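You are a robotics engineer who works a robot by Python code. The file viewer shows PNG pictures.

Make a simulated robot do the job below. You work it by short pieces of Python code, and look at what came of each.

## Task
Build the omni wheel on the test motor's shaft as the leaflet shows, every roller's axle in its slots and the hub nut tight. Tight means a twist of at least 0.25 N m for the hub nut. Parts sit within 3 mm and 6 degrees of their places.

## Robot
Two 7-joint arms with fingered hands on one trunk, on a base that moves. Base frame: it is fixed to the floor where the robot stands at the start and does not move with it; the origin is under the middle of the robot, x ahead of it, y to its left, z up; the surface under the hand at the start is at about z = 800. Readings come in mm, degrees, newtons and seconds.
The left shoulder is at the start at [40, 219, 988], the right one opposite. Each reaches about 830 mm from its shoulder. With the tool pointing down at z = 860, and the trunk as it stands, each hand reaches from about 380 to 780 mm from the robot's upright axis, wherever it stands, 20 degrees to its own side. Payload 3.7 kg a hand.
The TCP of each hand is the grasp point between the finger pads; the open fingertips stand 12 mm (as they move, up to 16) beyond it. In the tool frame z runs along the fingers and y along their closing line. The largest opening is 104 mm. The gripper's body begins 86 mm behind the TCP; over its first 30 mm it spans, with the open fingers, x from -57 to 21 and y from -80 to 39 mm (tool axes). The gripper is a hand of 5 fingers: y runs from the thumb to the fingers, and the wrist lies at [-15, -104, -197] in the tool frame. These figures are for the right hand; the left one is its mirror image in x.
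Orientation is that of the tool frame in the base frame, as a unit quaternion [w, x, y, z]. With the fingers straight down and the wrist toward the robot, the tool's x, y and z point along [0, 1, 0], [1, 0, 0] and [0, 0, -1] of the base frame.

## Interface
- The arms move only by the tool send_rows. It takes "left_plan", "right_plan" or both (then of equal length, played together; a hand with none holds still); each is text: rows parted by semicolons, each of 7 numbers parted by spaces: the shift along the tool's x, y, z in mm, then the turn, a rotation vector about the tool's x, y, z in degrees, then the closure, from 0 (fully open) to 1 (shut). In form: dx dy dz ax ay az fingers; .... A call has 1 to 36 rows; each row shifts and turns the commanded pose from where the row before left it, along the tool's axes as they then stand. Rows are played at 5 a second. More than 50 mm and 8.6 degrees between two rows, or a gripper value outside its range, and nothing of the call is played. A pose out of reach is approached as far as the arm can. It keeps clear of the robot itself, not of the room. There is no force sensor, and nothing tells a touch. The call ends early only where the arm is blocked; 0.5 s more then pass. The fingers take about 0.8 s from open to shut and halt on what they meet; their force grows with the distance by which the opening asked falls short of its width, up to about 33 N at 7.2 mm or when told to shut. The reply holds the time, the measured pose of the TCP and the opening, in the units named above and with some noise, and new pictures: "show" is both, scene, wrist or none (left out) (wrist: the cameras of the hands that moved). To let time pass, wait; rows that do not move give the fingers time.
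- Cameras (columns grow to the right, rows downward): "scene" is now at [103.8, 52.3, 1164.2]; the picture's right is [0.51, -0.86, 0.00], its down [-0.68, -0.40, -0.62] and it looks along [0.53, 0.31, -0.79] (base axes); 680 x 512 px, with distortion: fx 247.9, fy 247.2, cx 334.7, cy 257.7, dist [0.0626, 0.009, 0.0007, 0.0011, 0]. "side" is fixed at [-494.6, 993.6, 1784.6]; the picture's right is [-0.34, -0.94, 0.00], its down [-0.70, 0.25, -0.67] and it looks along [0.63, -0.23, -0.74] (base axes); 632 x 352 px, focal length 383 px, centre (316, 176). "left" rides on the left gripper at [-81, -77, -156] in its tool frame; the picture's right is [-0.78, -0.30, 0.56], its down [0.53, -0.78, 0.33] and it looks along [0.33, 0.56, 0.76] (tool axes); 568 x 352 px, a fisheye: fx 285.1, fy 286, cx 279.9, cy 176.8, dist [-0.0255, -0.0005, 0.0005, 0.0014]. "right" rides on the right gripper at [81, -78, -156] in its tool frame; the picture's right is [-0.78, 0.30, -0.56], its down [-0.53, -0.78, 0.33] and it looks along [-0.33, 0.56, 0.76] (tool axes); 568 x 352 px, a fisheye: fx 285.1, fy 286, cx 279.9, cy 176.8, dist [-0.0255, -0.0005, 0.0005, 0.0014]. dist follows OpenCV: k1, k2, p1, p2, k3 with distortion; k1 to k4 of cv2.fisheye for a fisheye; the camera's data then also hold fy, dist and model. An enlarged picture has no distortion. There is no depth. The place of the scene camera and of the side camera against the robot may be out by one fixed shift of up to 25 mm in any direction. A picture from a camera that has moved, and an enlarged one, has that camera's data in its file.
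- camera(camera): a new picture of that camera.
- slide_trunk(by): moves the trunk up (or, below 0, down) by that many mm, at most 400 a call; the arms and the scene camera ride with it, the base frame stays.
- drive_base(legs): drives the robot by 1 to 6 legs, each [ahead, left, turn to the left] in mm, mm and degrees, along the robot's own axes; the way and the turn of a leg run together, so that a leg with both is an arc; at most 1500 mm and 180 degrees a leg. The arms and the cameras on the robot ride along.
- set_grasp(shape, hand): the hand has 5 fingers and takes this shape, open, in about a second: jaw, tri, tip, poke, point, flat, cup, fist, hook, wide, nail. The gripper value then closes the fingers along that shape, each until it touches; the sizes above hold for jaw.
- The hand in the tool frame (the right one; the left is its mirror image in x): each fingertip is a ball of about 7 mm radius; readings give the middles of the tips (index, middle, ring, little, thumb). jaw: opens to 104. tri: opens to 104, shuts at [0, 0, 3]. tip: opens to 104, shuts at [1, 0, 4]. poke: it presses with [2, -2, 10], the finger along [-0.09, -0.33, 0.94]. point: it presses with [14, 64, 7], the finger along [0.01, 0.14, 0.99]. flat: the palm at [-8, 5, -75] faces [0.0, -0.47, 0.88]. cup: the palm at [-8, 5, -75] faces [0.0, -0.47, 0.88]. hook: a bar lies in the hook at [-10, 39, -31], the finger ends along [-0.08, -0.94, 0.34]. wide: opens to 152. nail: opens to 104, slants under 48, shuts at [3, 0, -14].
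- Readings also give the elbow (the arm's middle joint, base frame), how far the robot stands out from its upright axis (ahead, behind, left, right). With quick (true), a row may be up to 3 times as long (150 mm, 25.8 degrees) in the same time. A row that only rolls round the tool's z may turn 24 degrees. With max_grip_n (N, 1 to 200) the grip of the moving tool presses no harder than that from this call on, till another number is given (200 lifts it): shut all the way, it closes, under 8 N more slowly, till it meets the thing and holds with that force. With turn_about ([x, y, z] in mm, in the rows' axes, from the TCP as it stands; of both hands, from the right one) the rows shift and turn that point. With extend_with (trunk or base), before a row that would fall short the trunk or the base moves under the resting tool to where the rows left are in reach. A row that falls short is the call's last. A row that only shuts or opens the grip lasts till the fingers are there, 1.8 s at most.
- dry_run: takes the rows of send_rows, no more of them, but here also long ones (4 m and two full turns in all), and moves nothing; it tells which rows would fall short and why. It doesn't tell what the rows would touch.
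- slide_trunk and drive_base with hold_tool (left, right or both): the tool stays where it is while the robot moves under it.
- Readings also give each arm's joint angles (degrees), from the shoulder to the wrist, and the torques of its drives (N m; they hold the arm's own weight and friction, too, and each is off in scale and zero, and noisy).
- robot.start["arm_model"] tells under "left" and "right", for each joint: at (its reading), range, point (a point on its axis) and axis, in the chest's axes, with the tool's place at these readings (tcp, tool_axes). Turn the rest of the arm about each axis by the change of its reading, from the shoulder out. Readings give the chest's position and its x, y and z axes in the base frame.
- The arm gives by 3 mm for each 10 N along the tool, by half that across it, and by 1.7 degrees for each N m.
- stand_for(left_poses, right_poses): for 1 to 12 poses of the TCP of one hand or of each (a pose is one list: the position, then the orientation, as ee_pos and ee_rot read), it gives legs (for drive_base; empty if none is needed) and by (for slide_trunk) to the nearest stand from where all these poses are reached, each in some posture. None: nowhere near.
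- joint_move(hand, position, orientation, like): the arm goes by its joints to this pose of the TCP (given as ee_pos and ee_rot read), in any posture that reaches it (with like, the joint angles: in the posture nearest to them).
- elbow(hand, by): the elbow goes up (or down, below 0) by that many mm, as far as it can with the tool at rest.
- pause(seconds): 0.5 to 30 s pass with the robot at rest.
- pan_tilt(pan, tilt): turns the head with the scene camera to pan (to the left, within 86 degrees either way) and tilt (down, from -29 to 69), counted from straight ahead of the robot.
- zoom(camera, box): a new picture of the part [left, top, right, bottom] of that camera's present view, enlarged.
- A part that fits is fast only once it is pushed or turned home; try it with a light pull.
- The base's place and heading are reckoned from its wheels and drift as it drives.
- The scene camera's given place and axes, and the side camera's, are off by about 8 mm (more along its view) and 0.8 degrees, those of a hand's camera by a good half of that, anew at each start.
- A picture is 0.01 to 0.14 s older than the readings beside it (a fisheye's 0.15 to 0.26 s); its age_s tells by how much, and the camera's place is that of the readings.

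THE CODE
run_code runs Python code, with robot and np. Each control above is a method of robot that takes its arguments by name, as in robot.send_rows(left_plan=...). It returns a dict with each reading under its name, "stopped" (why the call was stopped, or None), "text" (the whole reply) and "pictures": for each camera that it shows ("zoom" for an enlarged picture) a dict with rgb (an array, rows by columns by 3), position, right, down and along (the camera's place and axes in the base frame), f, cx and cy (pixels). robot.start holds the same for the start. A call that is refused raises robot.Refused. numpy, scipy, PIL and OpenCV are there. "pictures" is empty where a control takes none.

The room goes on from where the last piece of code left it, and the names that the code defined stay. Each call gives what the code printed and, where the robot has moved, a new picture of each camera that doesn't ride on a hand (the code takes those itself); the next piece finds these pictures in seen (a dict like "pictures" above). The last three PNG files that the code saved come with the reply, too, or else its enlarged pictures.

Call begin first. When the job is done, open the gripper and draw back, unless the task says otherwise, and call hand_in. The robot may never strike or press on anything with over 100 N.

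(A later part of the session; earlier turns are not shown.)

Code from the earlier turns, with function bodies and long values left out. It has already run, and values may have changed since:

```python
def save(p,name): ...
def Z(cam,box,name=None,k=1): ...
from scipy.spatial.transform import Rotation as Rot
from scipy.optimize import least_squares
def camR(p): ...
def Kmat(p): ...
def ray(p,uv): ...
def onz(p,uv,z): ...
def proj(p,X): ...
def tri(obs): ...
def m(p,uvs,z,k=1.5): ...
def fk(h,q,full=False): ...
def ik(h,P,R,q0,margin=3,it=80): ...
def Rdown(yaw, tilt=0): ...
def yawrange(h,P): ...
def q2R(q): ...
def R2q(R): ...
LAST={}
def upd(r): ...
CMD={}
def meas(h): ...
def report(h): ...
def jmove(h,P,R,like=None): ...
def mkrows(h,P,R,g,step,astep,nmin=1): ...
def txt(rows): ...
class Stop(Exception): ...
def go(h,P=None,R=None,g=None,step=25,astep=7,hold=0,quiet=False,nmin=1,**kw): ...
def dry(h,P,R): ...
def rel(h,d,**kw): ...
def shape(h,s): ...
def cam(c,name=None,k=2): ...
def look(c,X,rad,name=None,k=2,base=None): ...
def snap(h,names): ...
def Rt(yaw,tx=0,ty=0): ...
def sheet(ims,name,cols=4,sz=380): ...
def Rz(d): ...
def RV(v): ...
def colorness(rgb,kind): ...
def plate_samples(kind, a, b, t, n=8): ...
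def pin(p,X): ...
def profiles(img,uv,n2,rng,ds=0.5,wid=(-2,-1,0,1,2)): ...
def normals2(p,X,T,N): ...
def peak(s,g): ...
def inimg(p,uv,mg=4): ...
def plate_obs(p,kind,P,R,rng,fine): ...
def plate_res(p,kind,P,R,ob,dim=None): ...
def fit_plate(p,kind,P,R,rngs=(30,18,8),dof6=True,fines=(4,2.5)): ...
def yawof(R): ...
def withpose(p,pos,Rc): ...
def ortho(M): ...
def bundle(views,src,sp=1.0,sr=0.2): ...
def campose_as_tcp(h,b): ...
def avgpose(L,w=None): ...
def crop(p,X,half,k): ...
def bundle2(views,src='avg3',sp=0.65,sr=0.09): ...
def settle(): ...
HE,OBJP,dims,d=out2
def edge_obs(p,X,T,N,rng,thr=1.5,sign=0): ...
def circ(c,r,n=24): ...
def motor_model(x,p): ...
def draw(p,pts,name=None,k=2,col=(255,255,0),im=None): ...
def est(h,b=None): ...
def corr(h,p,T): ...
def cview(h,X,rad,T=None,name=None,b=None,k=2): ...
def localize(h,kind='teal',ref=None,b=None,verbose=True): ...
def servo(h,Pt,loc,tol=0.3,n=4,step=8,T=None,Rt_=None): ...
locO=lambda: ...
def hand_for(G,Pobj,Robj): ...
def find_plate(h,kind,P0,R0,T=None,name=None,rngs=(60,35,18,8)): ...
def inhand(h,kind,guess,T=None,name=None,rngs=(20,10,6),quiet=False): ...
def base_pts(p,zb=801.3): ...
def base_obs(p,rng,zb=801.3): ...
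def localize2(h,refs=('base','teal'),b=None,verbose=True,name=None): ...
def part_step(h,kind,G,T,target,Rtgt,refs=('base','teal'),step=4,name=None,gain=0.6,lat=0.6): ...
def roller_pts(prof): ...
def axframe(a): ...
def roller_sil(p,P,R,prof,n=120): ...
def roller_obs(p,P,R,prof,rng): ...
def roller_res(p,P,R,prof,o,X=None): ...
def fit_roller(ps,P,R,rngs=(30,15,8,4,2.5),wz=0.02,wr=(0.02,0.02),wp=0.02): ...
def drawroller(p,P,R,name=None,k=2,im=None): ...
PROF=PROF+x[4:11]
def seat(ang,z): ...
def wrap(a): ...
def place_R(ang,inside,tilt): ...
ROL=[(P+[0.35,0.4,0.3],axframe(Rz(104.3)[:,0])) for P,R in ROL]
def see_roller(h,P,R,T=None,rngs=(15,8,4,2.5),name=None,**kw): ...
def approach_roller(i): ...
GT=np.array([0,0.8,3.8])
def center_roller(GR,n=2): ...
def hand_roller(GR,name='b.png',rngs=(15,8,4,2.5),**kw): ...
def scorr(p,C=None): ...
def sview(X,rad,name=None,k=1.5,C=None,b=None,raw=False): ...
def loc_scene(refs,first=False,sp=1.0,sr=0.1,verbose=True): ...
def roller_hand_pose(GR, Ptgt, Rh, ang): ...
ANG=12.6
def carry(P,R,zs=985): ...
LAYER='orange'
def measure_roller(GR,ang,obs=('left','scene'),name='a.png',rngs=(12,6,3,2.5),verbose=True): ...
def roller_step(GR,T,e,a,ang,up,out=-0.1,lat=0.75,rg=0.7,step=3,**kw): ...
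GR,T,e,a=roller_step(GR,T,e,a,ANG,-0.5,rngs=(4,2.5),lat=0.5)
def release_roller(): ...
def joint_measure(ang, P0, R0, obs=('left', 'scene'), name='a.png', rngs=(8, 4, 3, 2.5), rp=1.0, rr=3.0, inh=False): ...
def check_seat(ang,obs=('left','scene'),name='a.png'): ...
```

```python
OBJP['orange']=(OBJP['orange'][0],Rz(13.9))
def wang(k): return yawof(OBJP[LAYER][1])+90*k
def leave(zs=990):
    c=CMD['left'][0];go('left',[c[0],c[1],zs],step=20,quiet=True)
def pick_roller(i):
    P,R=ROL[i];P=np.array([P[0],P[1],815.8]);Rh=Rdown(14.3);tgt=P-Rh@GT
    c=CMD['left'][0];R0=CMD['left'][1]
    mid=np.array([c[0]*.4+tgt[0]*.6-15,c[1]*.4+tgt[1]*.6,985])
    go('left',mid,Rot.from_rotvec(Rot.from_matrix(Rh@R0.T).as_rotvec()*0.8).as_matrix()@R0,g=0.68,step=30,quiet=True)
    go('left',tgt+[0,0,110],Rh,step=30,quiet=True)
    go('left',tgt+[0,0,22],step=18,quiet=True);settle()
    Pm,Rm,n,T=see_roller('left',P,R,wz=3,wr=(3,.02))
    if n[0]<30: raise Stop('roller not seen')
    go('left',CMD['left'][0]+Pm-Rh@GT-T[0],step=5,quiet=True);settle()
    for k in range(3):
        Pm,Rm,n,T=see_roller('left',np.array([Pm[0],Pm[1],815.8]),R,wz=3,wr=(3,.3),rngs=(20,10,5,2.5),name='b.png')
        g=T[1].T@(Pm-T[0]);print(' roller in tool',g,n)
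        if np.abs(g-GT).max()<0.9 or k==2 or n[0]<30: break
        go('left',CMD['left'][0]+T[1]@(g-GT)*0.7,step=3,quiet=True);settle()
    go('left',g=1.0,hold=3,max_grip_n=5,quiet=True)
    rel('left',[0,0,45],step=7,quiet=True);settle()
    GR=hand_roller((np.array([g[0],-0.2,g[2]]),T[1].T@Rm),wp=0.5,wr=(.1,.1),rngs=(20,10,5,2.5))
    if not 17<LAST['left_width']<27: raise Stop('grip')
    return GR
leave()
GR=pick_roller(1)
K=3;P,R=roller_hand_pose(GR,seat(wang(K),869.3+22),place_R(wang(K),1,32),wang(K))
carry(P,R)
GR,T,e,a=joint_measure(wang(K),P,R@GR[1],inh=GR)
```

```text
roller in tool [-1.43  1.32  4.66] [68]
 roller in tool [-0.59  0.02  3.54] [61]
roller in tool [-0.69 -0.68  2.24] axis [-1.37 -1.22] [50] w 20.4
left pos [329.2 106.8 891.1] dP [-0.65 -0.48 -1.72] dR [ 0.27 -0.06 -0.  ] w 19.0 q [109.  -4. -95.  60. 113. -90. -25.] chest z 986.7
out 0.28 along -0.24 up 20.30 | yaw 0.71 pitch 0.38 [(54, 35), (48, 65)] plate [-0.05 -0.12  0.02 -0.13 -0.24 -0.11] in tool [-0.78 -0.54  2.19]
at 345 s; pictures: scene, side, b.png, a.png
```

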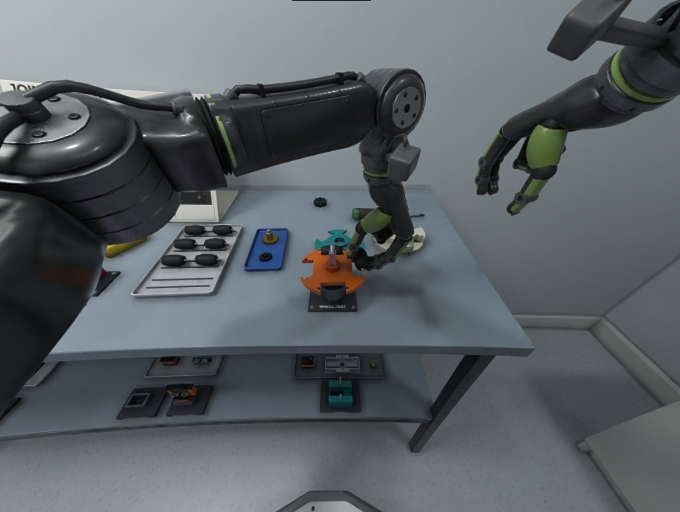

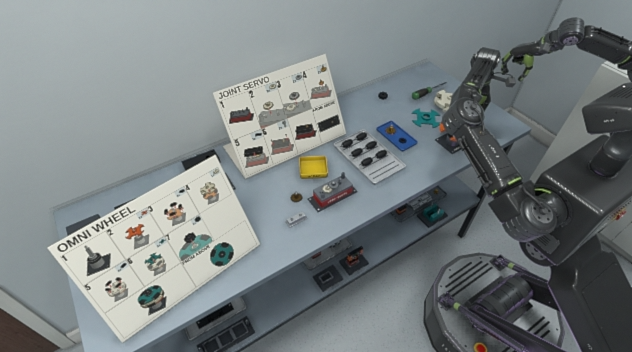

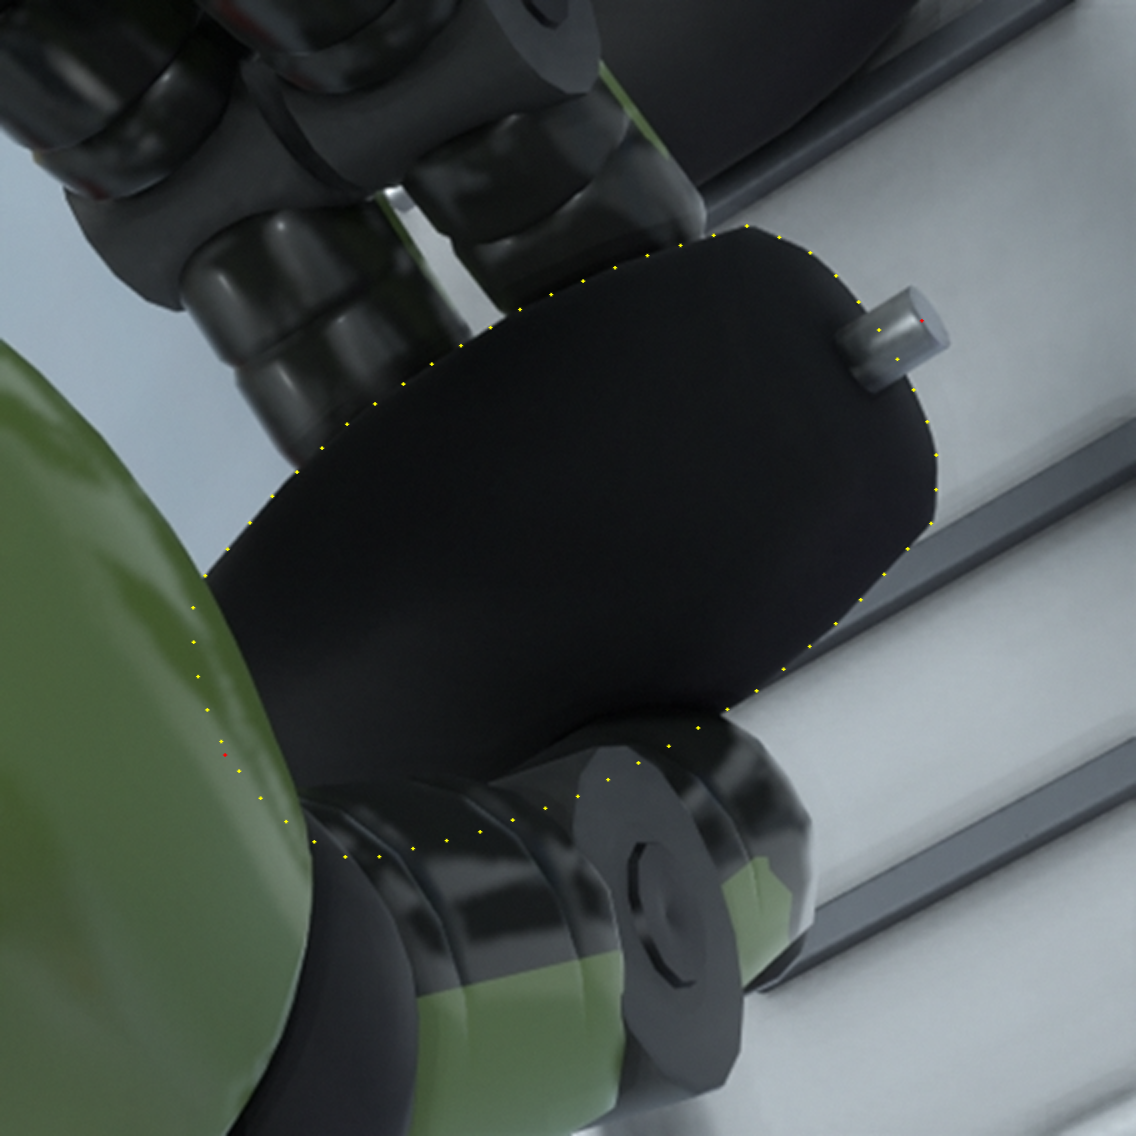

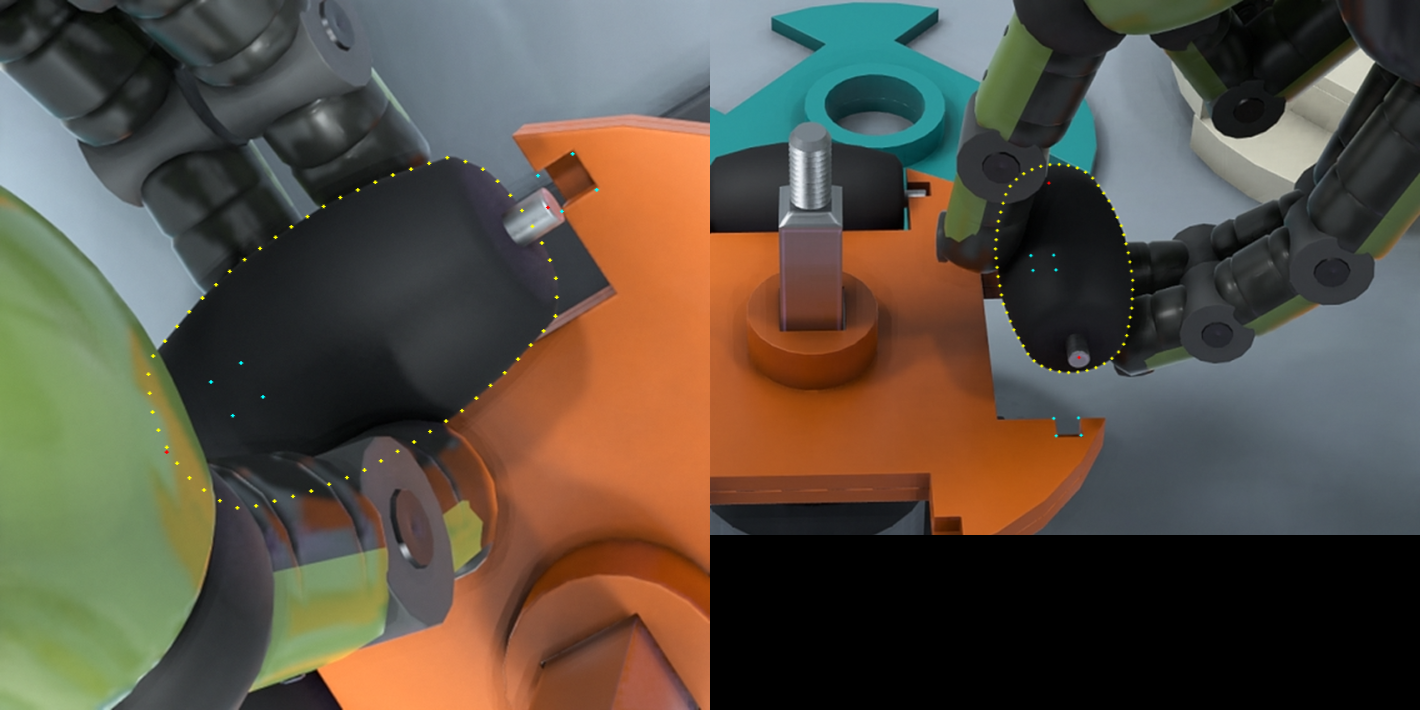

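```python
def rstep(S,K,up,out=-0.15,lat=0.6,rg=0.6,step=2.5,obs=('left','scene')):
    GR,T,e,a=S;ang=wang(K)
    Rw=Rz(ang);d=Rw@np.array([(out-e[0])*lat,-e[1]*lat,up-e[2]])
    dR=Rot.from_rotvec(Rw@np.cross(a,[0,1,0])*rg).as_matrix();arm=-(T[1]@GR[0])
    go('left',CMD['left'][0]+d+dR@arm-arm,dR@CMD['left'][1],step=step,astep=2,quiet=True);settle()
    T0=CMD['left'];return joint_measure(ang,T0[0]+T0[1]@GR[0],T0[1]@GR[1],obs=obs,inh=GR,rngs=(5,3,2.5),rp=0.3,rr=0.7)
def lower(S,K,ups=(13,8,3.5),final=-0.5,obs=('left','scene')):
    for up in ups: S=rstep(S,K,up,obs=obs)
    for j in range(3):
        if abs(S[2][0]+.15)<0.55 and abs(S[2][1])<0.5: break
        S=rstep(S,K,ups[-1]-0.3*j,obs=obs,lat=0.8)
    return rstep(S,K,final,obs=obs,lat=0.4,rg=0.3)
S=lower((GR,T,e,a),K)
```

```text
out 0.39 along 0.03 up 13.73 | yaw -1.60 pitch -0.85 [(56, 40), (47, 68)] plate [-0.1  -0.05 -0.02 -0.08 -0.19 -0.06] in tool [-0.42 -0.56  2.21]
out -0.89 along 0.01 up 7.78 | yaw -0.40 pitch -0.30 [(56, 35), (46, 67)] plate [-0.09 -0.06 -0.   -0.02 -0.18 -0.08] in tool [-0.5  -0.41  2.36]
out -0.83 along -0.05 up 2.69 | yaw 0.51 pitch -0.10 [(58, 35), (43, 46)] plate [-0.05  0.01  0.01 -0.06 -0.23 -0.84] in tool [-0.47 -0.43  2.3 ]
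out -0.97 along -0.23 up 3.65 | yaw 2.23 pitch 0.67 [(59, 33), (44, 46)] plate [-0.08 -0.07  0.04 -0.04 -0.18 -0.96] in tool [-0.87 -0.45  2.3 ]
out -0.03 along 0.68 up 3.55 | yaw 0.25 pitch -0.26 [(58, 33), (45, 57)] plate [-0.14 -0.06 -0.01 -0.12 -0.19 -0.65] in tool [-0.87 -0.56  2.1 ]
out 0.93 along 0.18 up 3.50 | yaw -1.36 pitch -1.38 [(59, 28), (45, 57)] plate [-0.08 -0.02  0.04 -0.09 -0.2  -0.59] in tool [-0.34 -0.58  1.99]
out 0.24 along 0.04 up 0.00 | yaw -0.91 pitch -1.13 [(59, 28), (45, 46)] plate [-0.13 -0.06  0.01 -0.06 -0.2  -0.59] in tool [-0.34 -0.54  2.03]
at 354 s; pictures: scene, side, a.png
```

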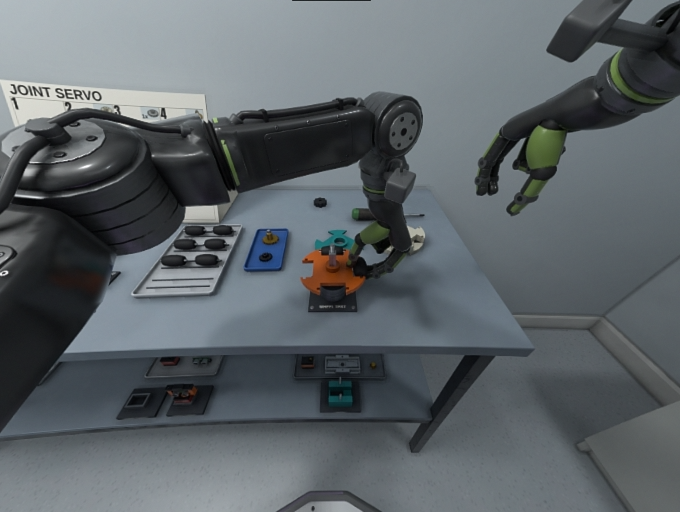

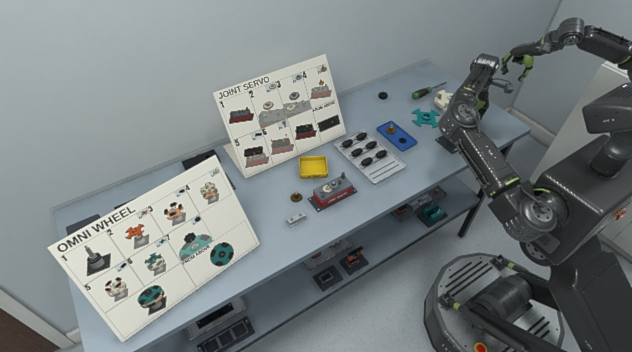

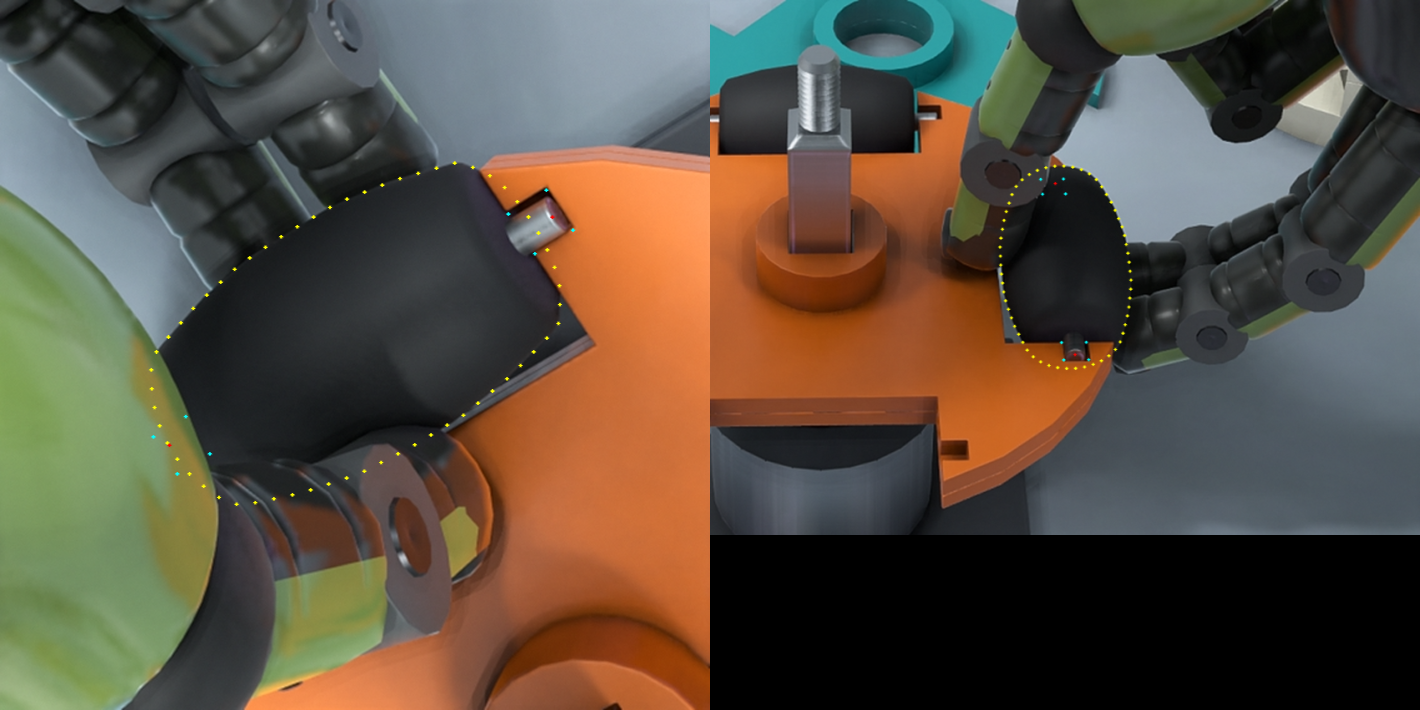

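```python
release_roller();Sx=check_seat(wang(K),name='c.png')
assert Sx[2][2]<-1.6 and abs(Sx[2][0])<0.8
OBJP['orange']=(OBJP['orange'][0],Rz(13.3))
leave()
GR=pick_roller(2)
K=1;P,R=roller_hand_pose(GR,seat(wang(K),869.3+22),place_R(wang(K),0,32),wang(K))
carry(P,R)
S=joint_measure(wang(K),P,R@GR[1],inh=GR)
```

```text
out 0.22 along -0.49 up -2.40 | yaw -0.05 pitch -0.50 [(63, 52), (48, 89)] plate [ 0.04 -0.07  0.03 -0.03 -0.17 -0.58] in tool [-0.42  6.96 46.41]
 roller in tool [-0.6   1.56  2.79] [55]
 roller in tool [-0.52  0.58  4.26] [65]
roller in tool [-0.44  0.4   3.9 ] axis [ 1.73 -0.61] [44] w 20.0
left pos [306.6 207.2 893.8] dP [ 0.93  1.05 -0.59] dR [-0.05  0.21  0.03] w 20.0 q [ 81.  47. -74.  98. 136. -50. -53.] chest z 985.6
out 0.57 along -0.86 up 20.84 | yaw -1.84 pitch 1.04 [(39, 48), (41, 3)] plate [ 0.03 -0.    0.02  0.09 -0.21  0.12] in tool [-0.24  0.72  4.68]
at 383 s; pictures: scene, side, c.png, b.png, a.png
```

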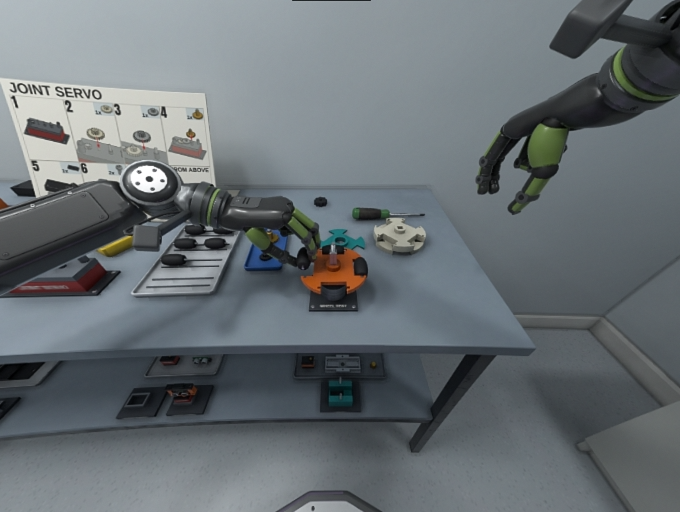

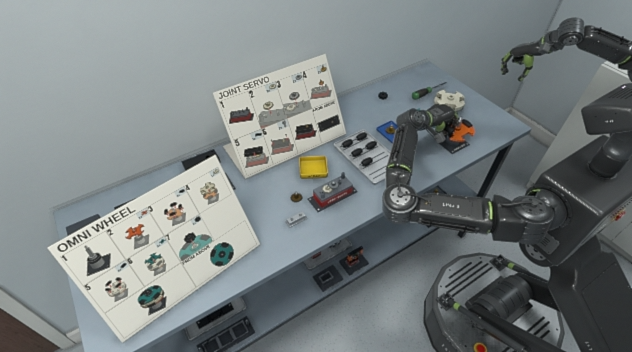

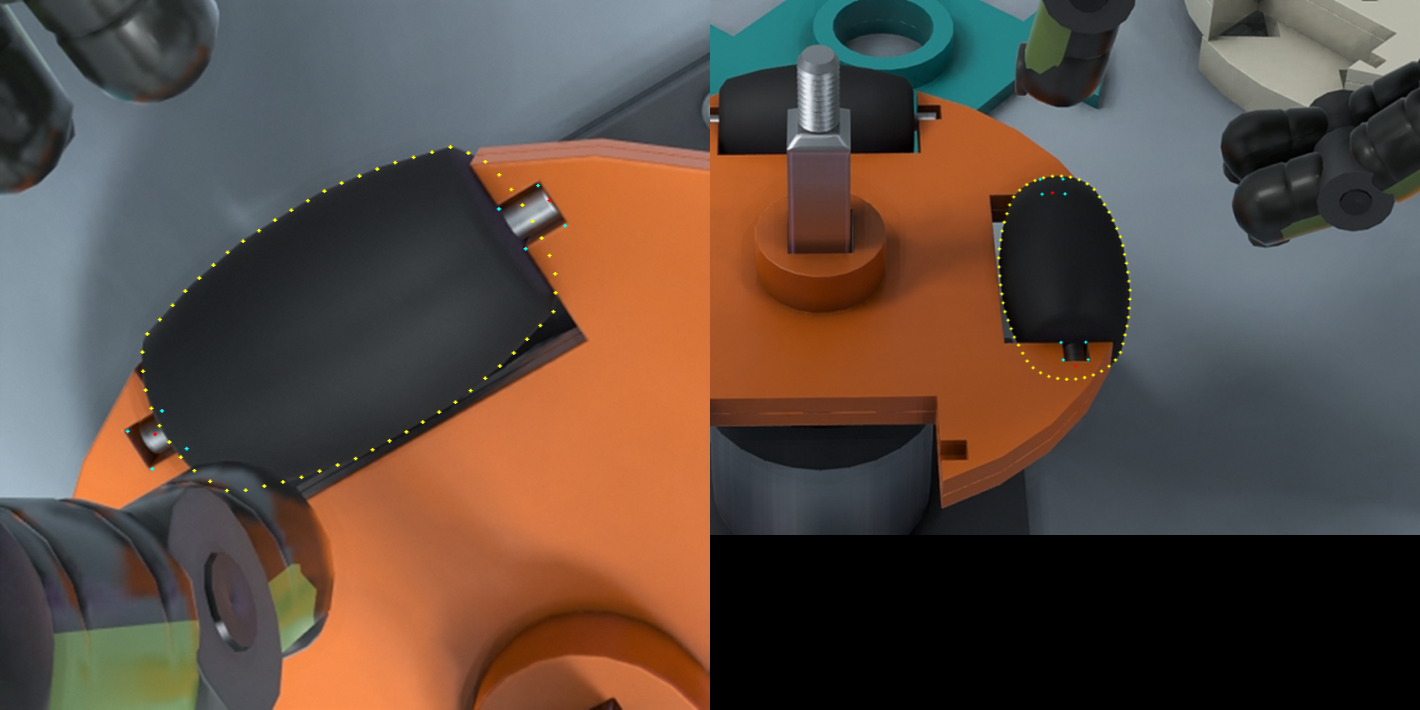

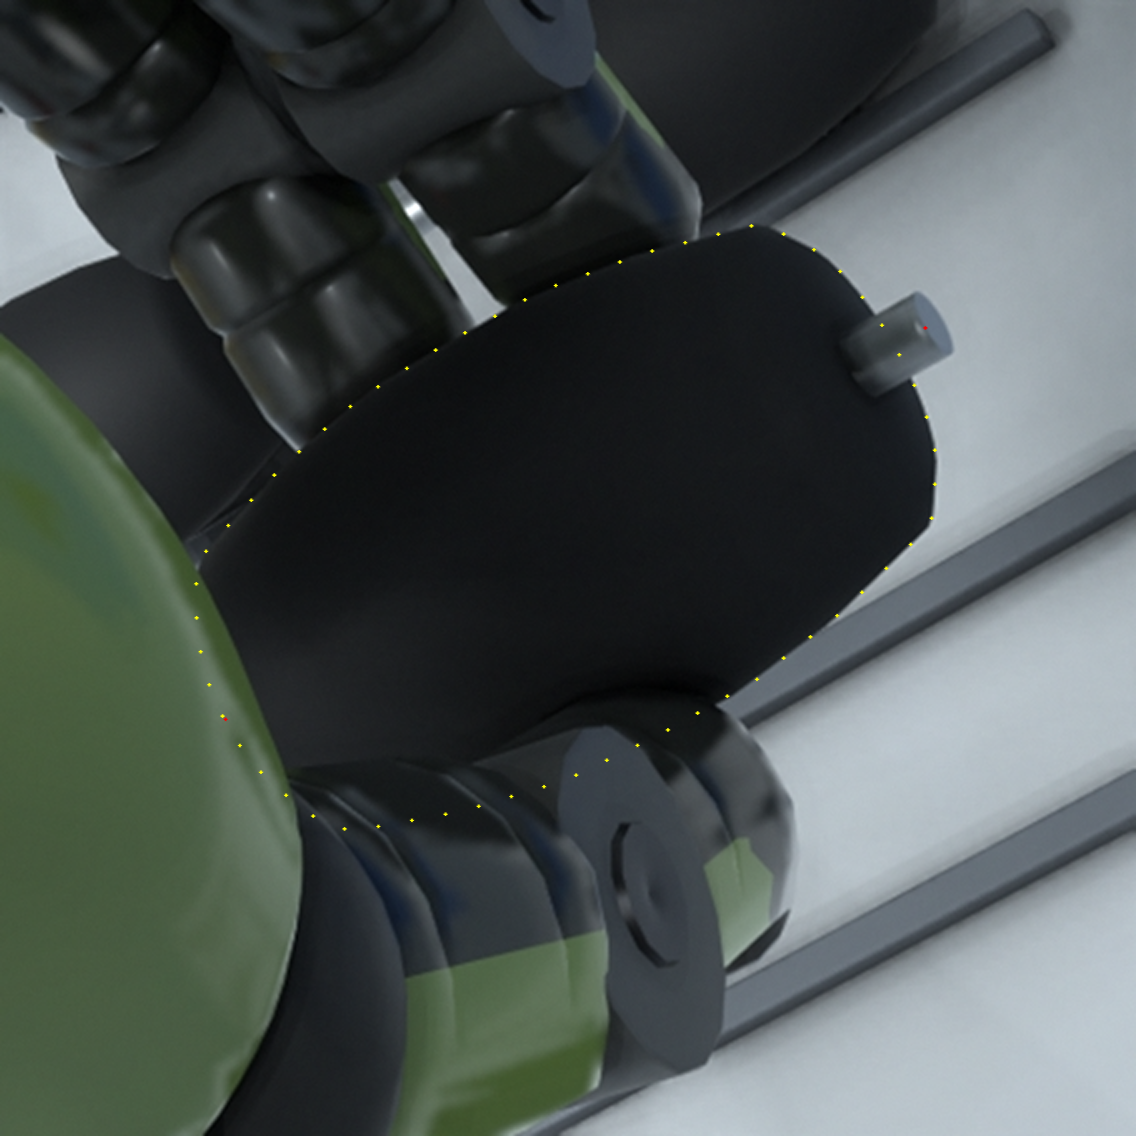

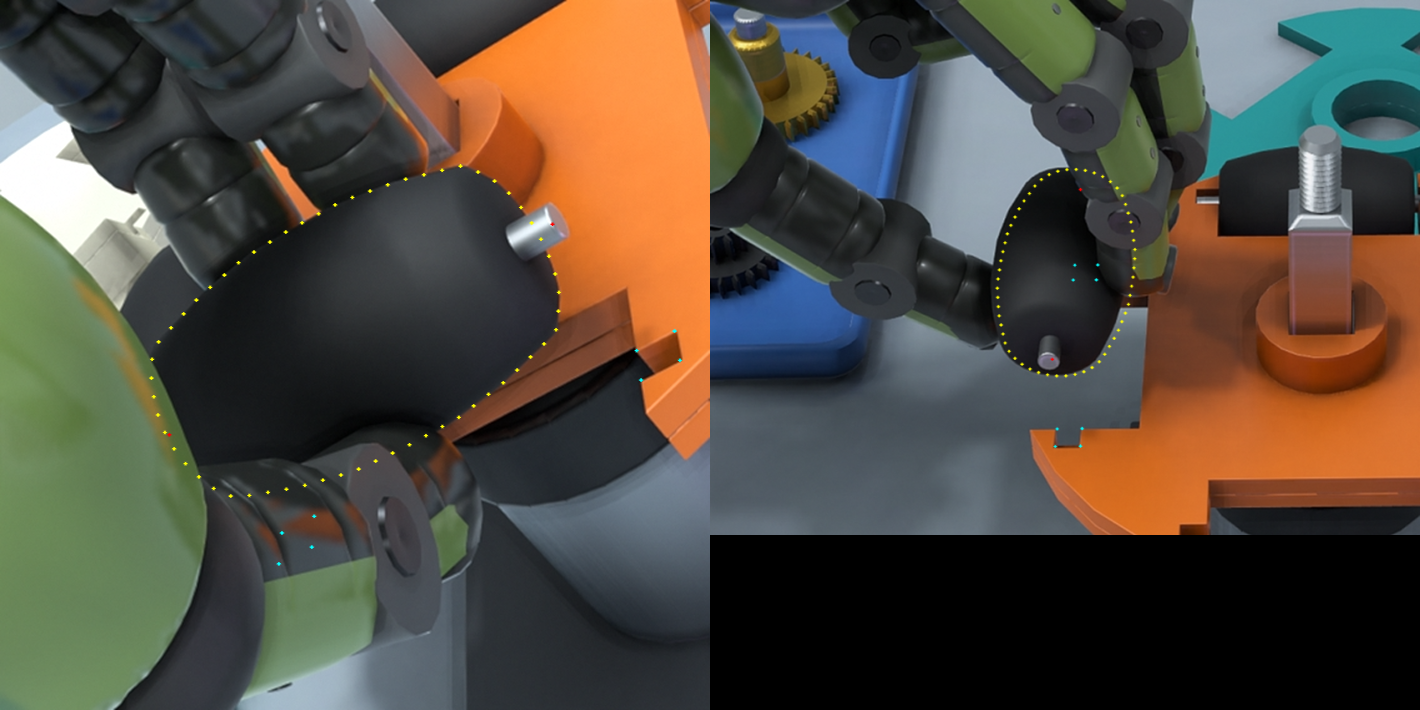

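```python
S=joint_measure(wang(K),P,R@GR[1],inh=S[0],rngs=(24,16,12,8,5,3,2.5),rp=3)
```

```text
out 1.86 along -0.50 up 21.55 | yaw -0.13 pitch 0.50 [(38, 49), (41, 72)] plate [ 0.07 -0.07 -0.02  0.03 -0.25  0.06] in tool [-0.41  0.33  4.03]
at 383 s; pictures: a.png
```

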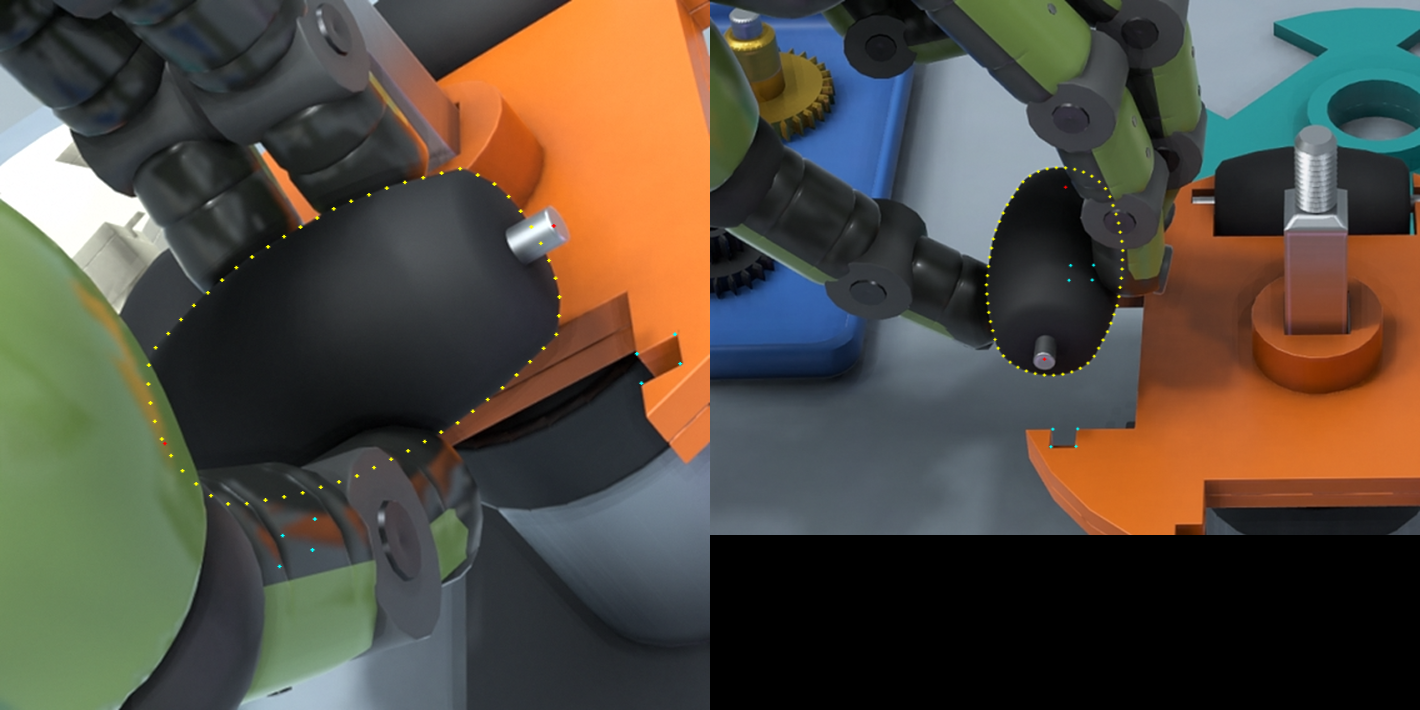

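```python
def rstep(S,K,up,out=-0.05,lat=0.6,rg=0.5,step=2.5,obs=('left','scene')):
    GR,T,e,a=S;ang=wang(K)
    Rw=Rz(ang);d=Rw@np.array([(out-e[0])*lat,-e[1]*lat,up-e[2]])
    dR=Rot.from_rotvec(Rw@np.cross(a,[0,1,0])*rg).as_matrix();arm=-(T[1]@GR[0])
    go('left',CMD['left'][0]+d+dR@arm-arm,dR@CMD['left'][1],step=step,astep=2,quiet=True);settle()
    T0=CMD['left'];return joint_measure(ang,T0[0]+T0[1]@GR[0],T0[1]@GR[1],obs=obs,inh=GR,rngs=(14,8,5,3,2.5),rp=0.35,rr=0.8)
def lower(S,K,ups=(14,9,4.5),final=-0.5,obs=('left','scene')):
    for up in ups: S=rstep(S,K,up,obs=obs)
    for j in range(3):
        if abs(S[2][0])<0.75 and abs(S[2][1])<0.6: break
        S=rstep(S,K,ups[-1]-0.6*(j+1),obs=obs,lat=0.5)
    return rstep(S,K,final,obs=obs,lat=0.4,rg=0.3)
S=lower(S,K)
```

```text
out -0.65 along -0.48 up 12.82 | yaw -0.24 pitch -0.07 [(38, 22), (38, 72)] plate [-0.05 -0.13  0.02  0.02 -0.22  0.02] in tool [-0.36  0.44  4.18]
out -0.40 along -0.33 up 8.96 | yaw -0.20 pitch 0.13 [(36, 17), (38, 70)] plate [-0.05 -0.08  0.07  0.07 -0.21  0.05] in tool [-0.3   0.49  4.25]
out -0.03 along -0.17 up 4.17 | yaw -0.16 pitch 0.02 [(37, 25), (38, 59)] plate [ 0.04 -0.11  0.03  0.04 -0.25  0.07] in tool [-0.28  0.51  4.36]
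out 0.09 along 0.06 up -0.17 | yaw -0.27 pitch 0.04 [(41, 32), (36, 47)] plate [-0.04 -0.14  0.02  0.09 -0.21  0.16] in tool [-0.36  0.42  4.2 ]
at 388 s; pictures: scene, side, a.png
```

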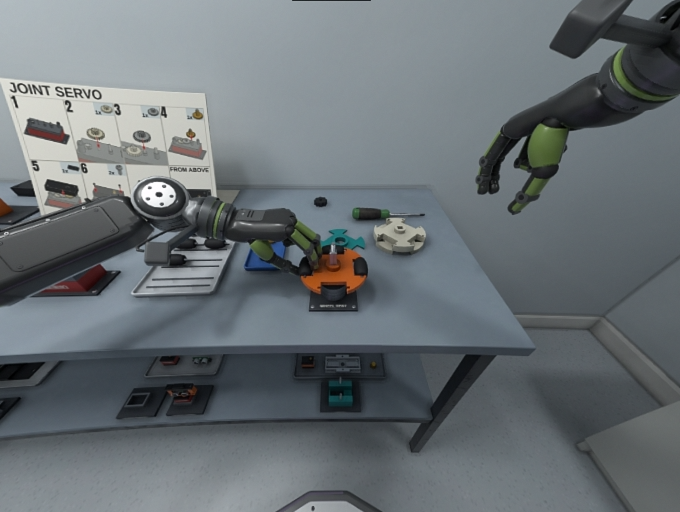

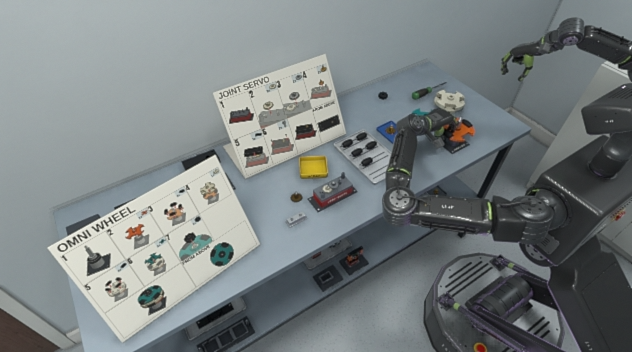

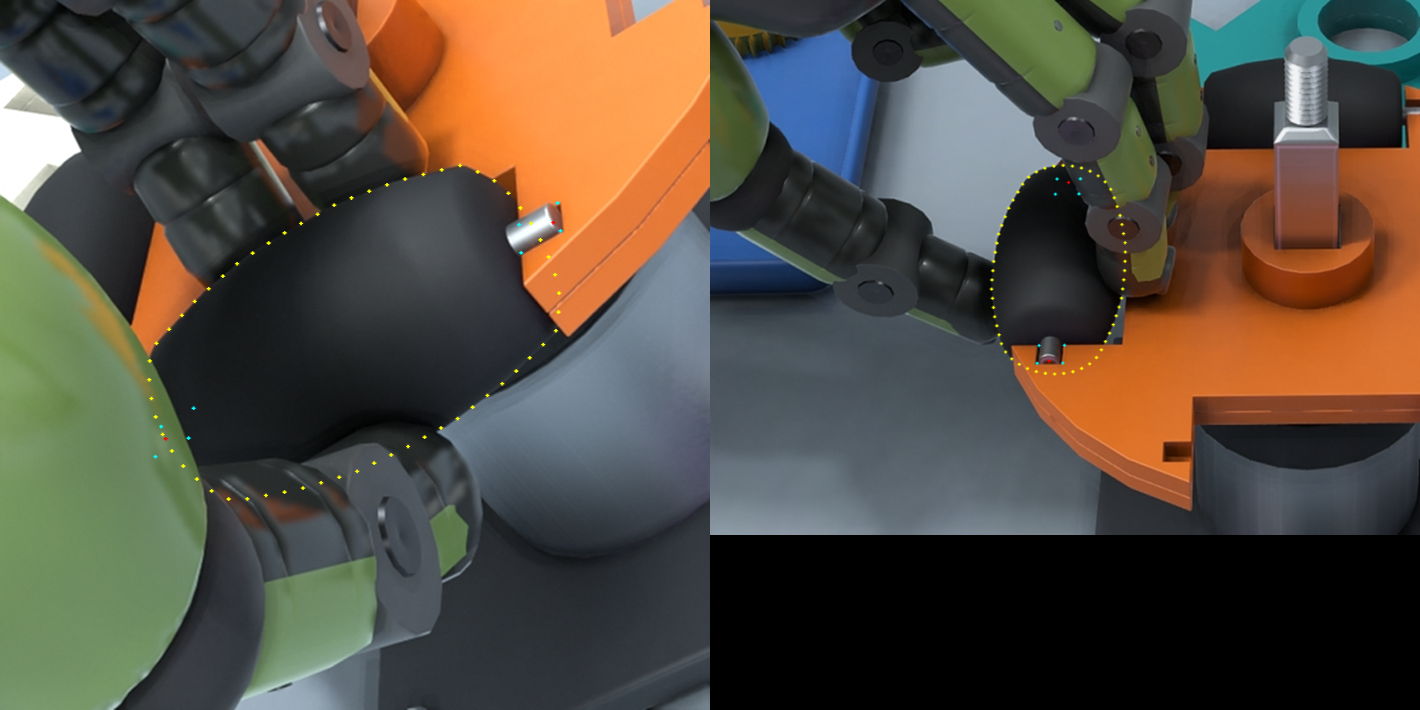

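```python
release_roller();Sx=check_seat(wang(K),name='c.png')
assert Sx[2][2]<-1.6 and abs(Sx[2][0])<0.8
leave()
GR=pick_roller(3)
print(dry('right',[345,20,920],Rt(100))[:80])
go('right',[345,10,990],Rt(100),g=0.8,step=25,quiet=True);go('right',[345,20,920],step=25)
K=2;P,R=roller_hand_pose(GR,seat(wang(K),869.3+22),place_R(wang(K),0,31),wang(K))
carry(P,R,zs=960)
OBS=('left','right')
S=joint_measure(wang(K),P,R@GR[1],obs=OBS,inh=GR,rngs=(24,16,12,8,5,3,2.5),rp=2)
```

```text
out -0.02 along 0.05 up -2.56 | yaw -0.05 pitch 0.17 [(54, 62), (40, 86)] plate [-0.07  0.08  0.06  0.   -0.13  0.13] in tool [ 0.71 -8.16 49.09]
 roller in tool [0.65 1.55 3.52] [57]
roller in tool [ 0.76 -0.59  3.17] axis [ 1.9  -0.31] [48] w 21.0
every row is in reach
right fingertips at the last pose, as now bent (base frame
right pos [343.8  21.1 921. ] dP [-1.2  1.1  1. ] dR [-0.22 -0.13  0.44] w 20.3 q [108.  50. -90.  94. 127. -74. -43.] chest z 987.9
left pos [269.  143.6 892.7] dP [ 0.4  -0.42 -1.64] dR [ 0.27  0.15 -0.1 ] w 20.8 q [ 118.    7. -105.  132.   48. -104.  127.] chest z 987.8
out -0.70 along -0.68 up 20.18 | yaw -1.34 pitch 0.97 [(32, 39), (30, 85)] plate [-0.18 -0.01  0.07 -0.06 -0.18  0.04] in tool [ 1.22 -0.2   3.52]
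at 420 s; pictures: scene, side, c.png, b.png, a.png
```

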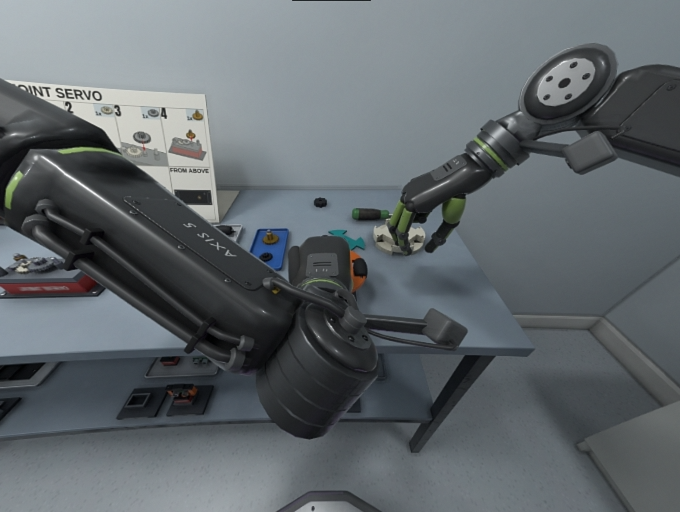

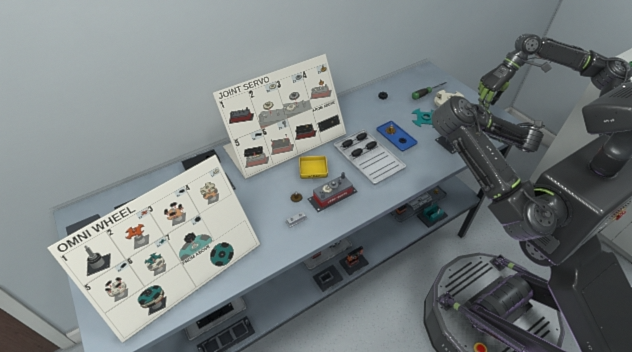

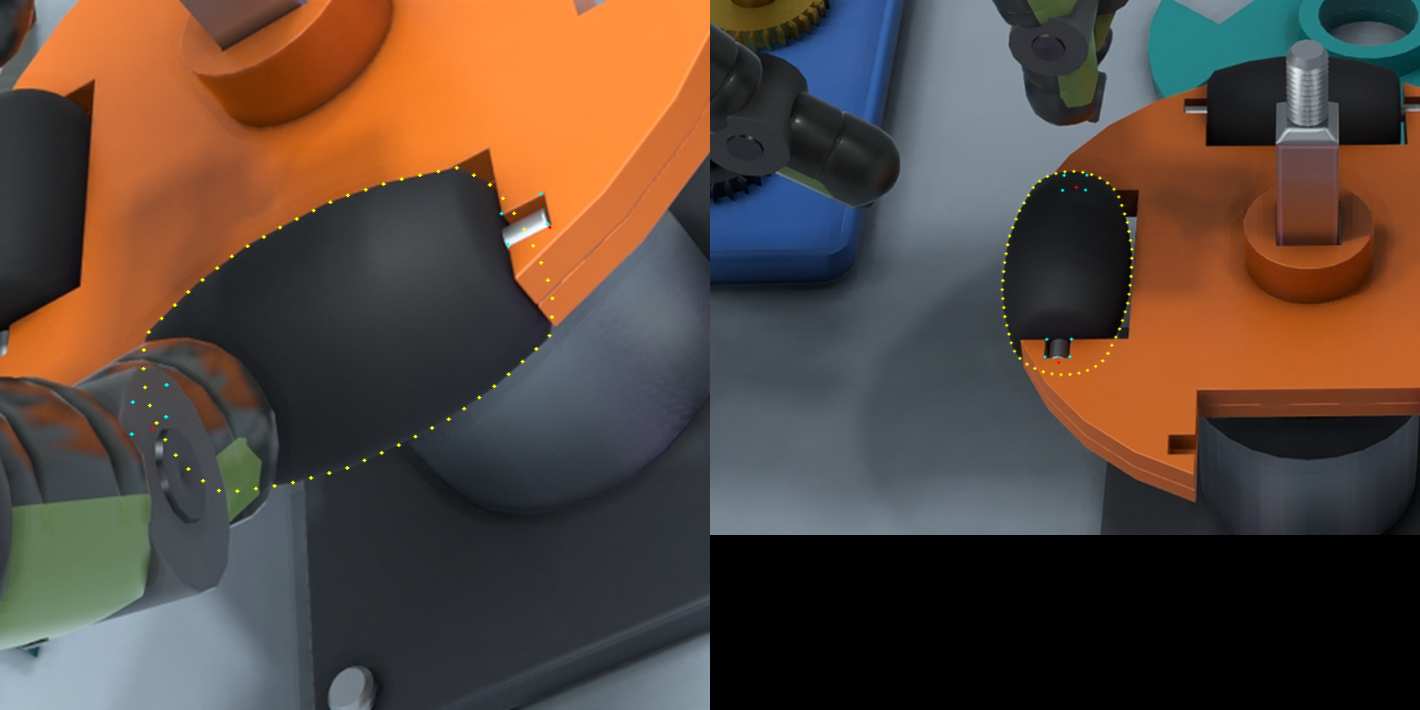

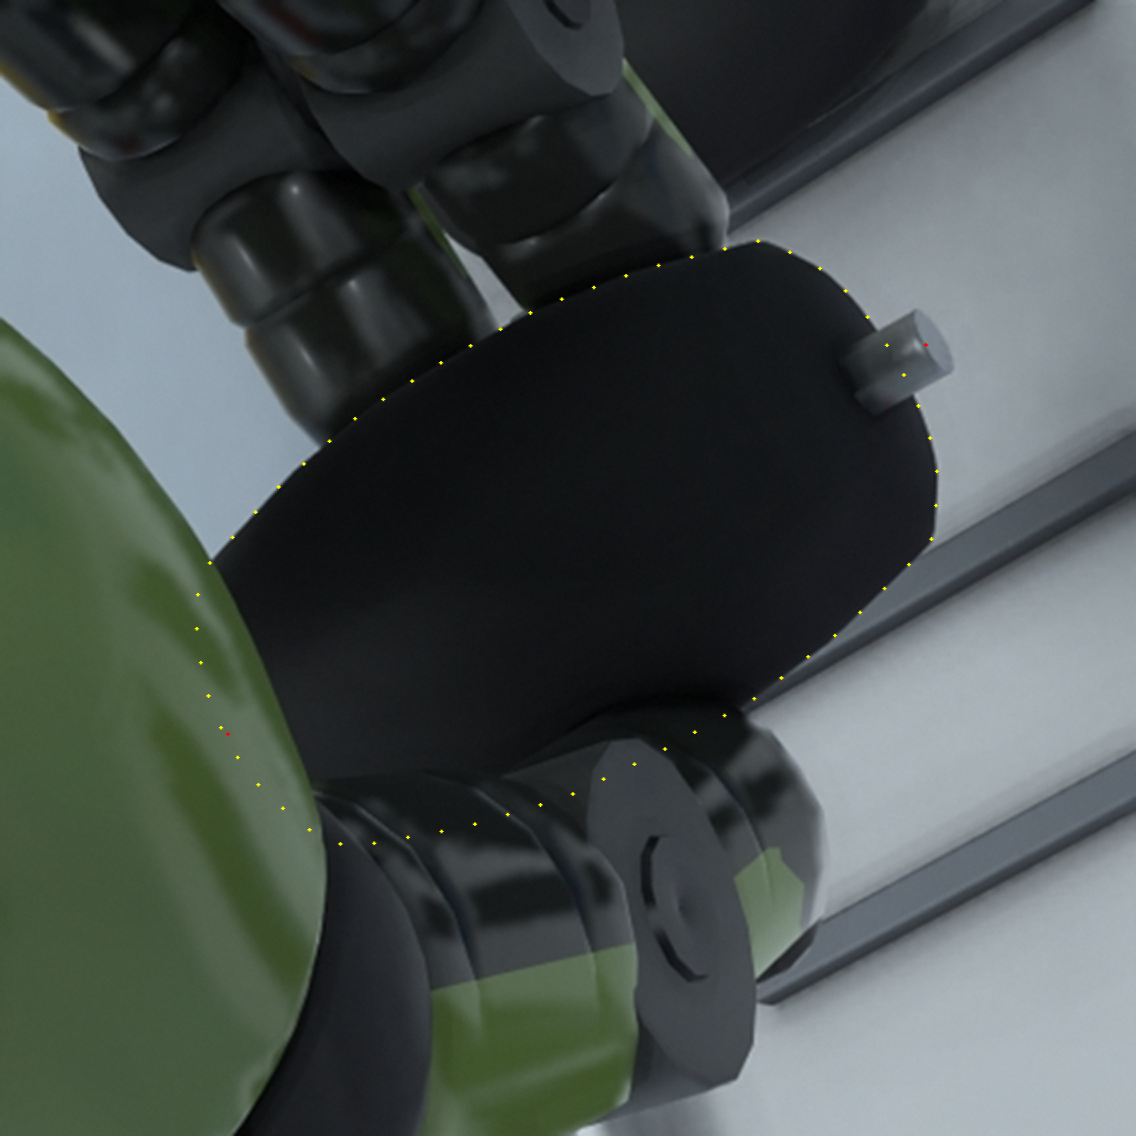

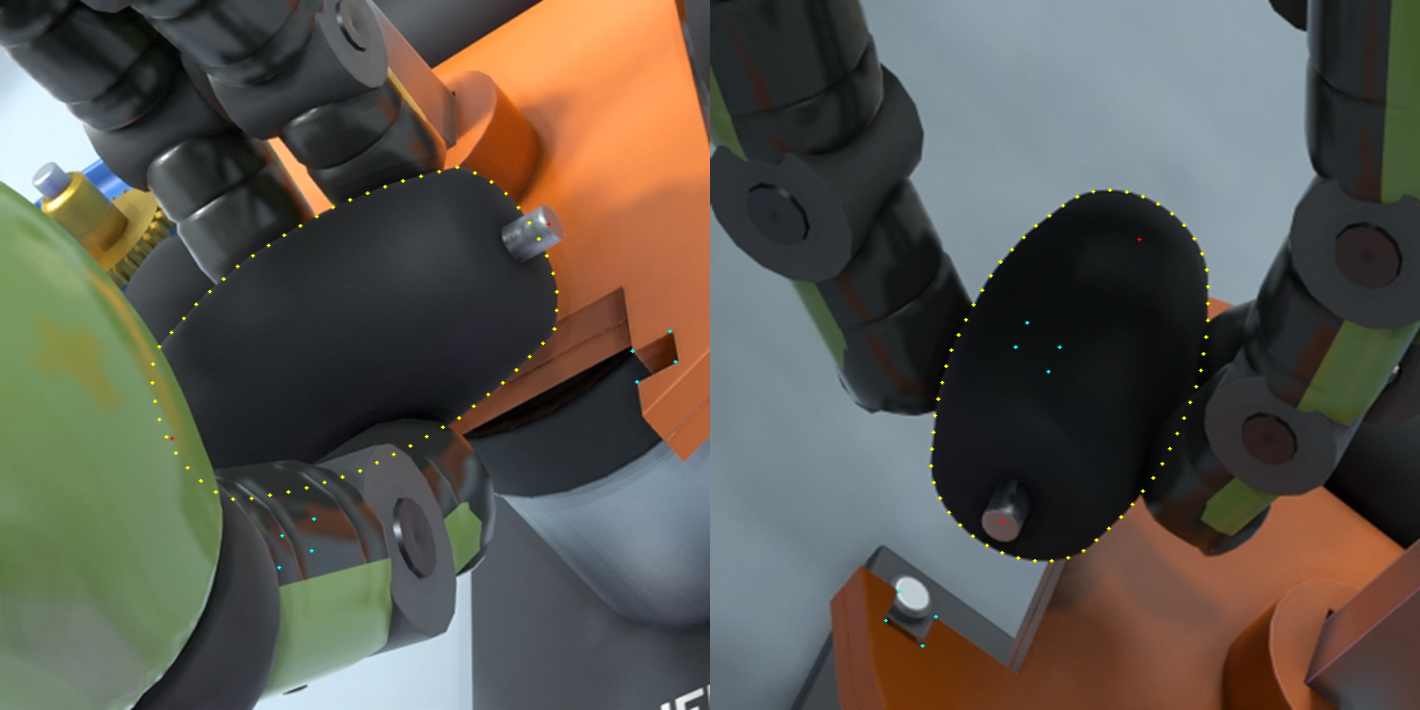

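```python
S=lower(S,K,obs=OBS)
import shutil;shutil.copy('a.png','b.png')
if abs(S[2][0])<0.8 and abs(S[2][1])<0.8 and S[2][2]<1.0:
    release_roller();Sx=check_seat(wang(K),obs=OBS,name='c.png')
```

```text
out 0.84 along -0.37 up 14.30 | yaw 0.21 pitch -1.02 [(31, 25), (30, 84)] plate [-0.19  0.09  0.04  0.03 -0.22  0.07] in tool [ 1.27 -0.24  3.35]
out 0.95 along -0.65 up 9.48 | yaw 0.30 pitch -0.76 [(29, 23), (32, 81)] plate [-0.03  0.17  0.03  0.02 -0.17 -0.02] in tool [ 1.32 -0.15  3.41]
out 0.24 along 0.49 up 4.64 | yaw 0.20 pitch -1.07 [(31, 23), (27, 69)] plate [-0.07  0.09  0.09  0.13 -0.02  0.16] in tool [ 1.44 -0.11  3.44]
out -0.35 along 0.05 up -0.36 | yaw -0.01 pitch 1.13 [(33, 24), (28, 61)] plate [-0.08  0.03 -0.01  0.04 -0.12  0.84] in tool [ 0.85 -0.42  3.51]
out -0.24 along -0.47 up -2.57 | yaw -0.05 pitch 0.09 [(49, 74), (43, 75)] plate [-0.05  0.07  0.09  0.09 -0.03  0.65] in tool [ 2.19 -7.91 47.45]
at 432 s; pictures: scene, side, a.png, b.png, c.png
```

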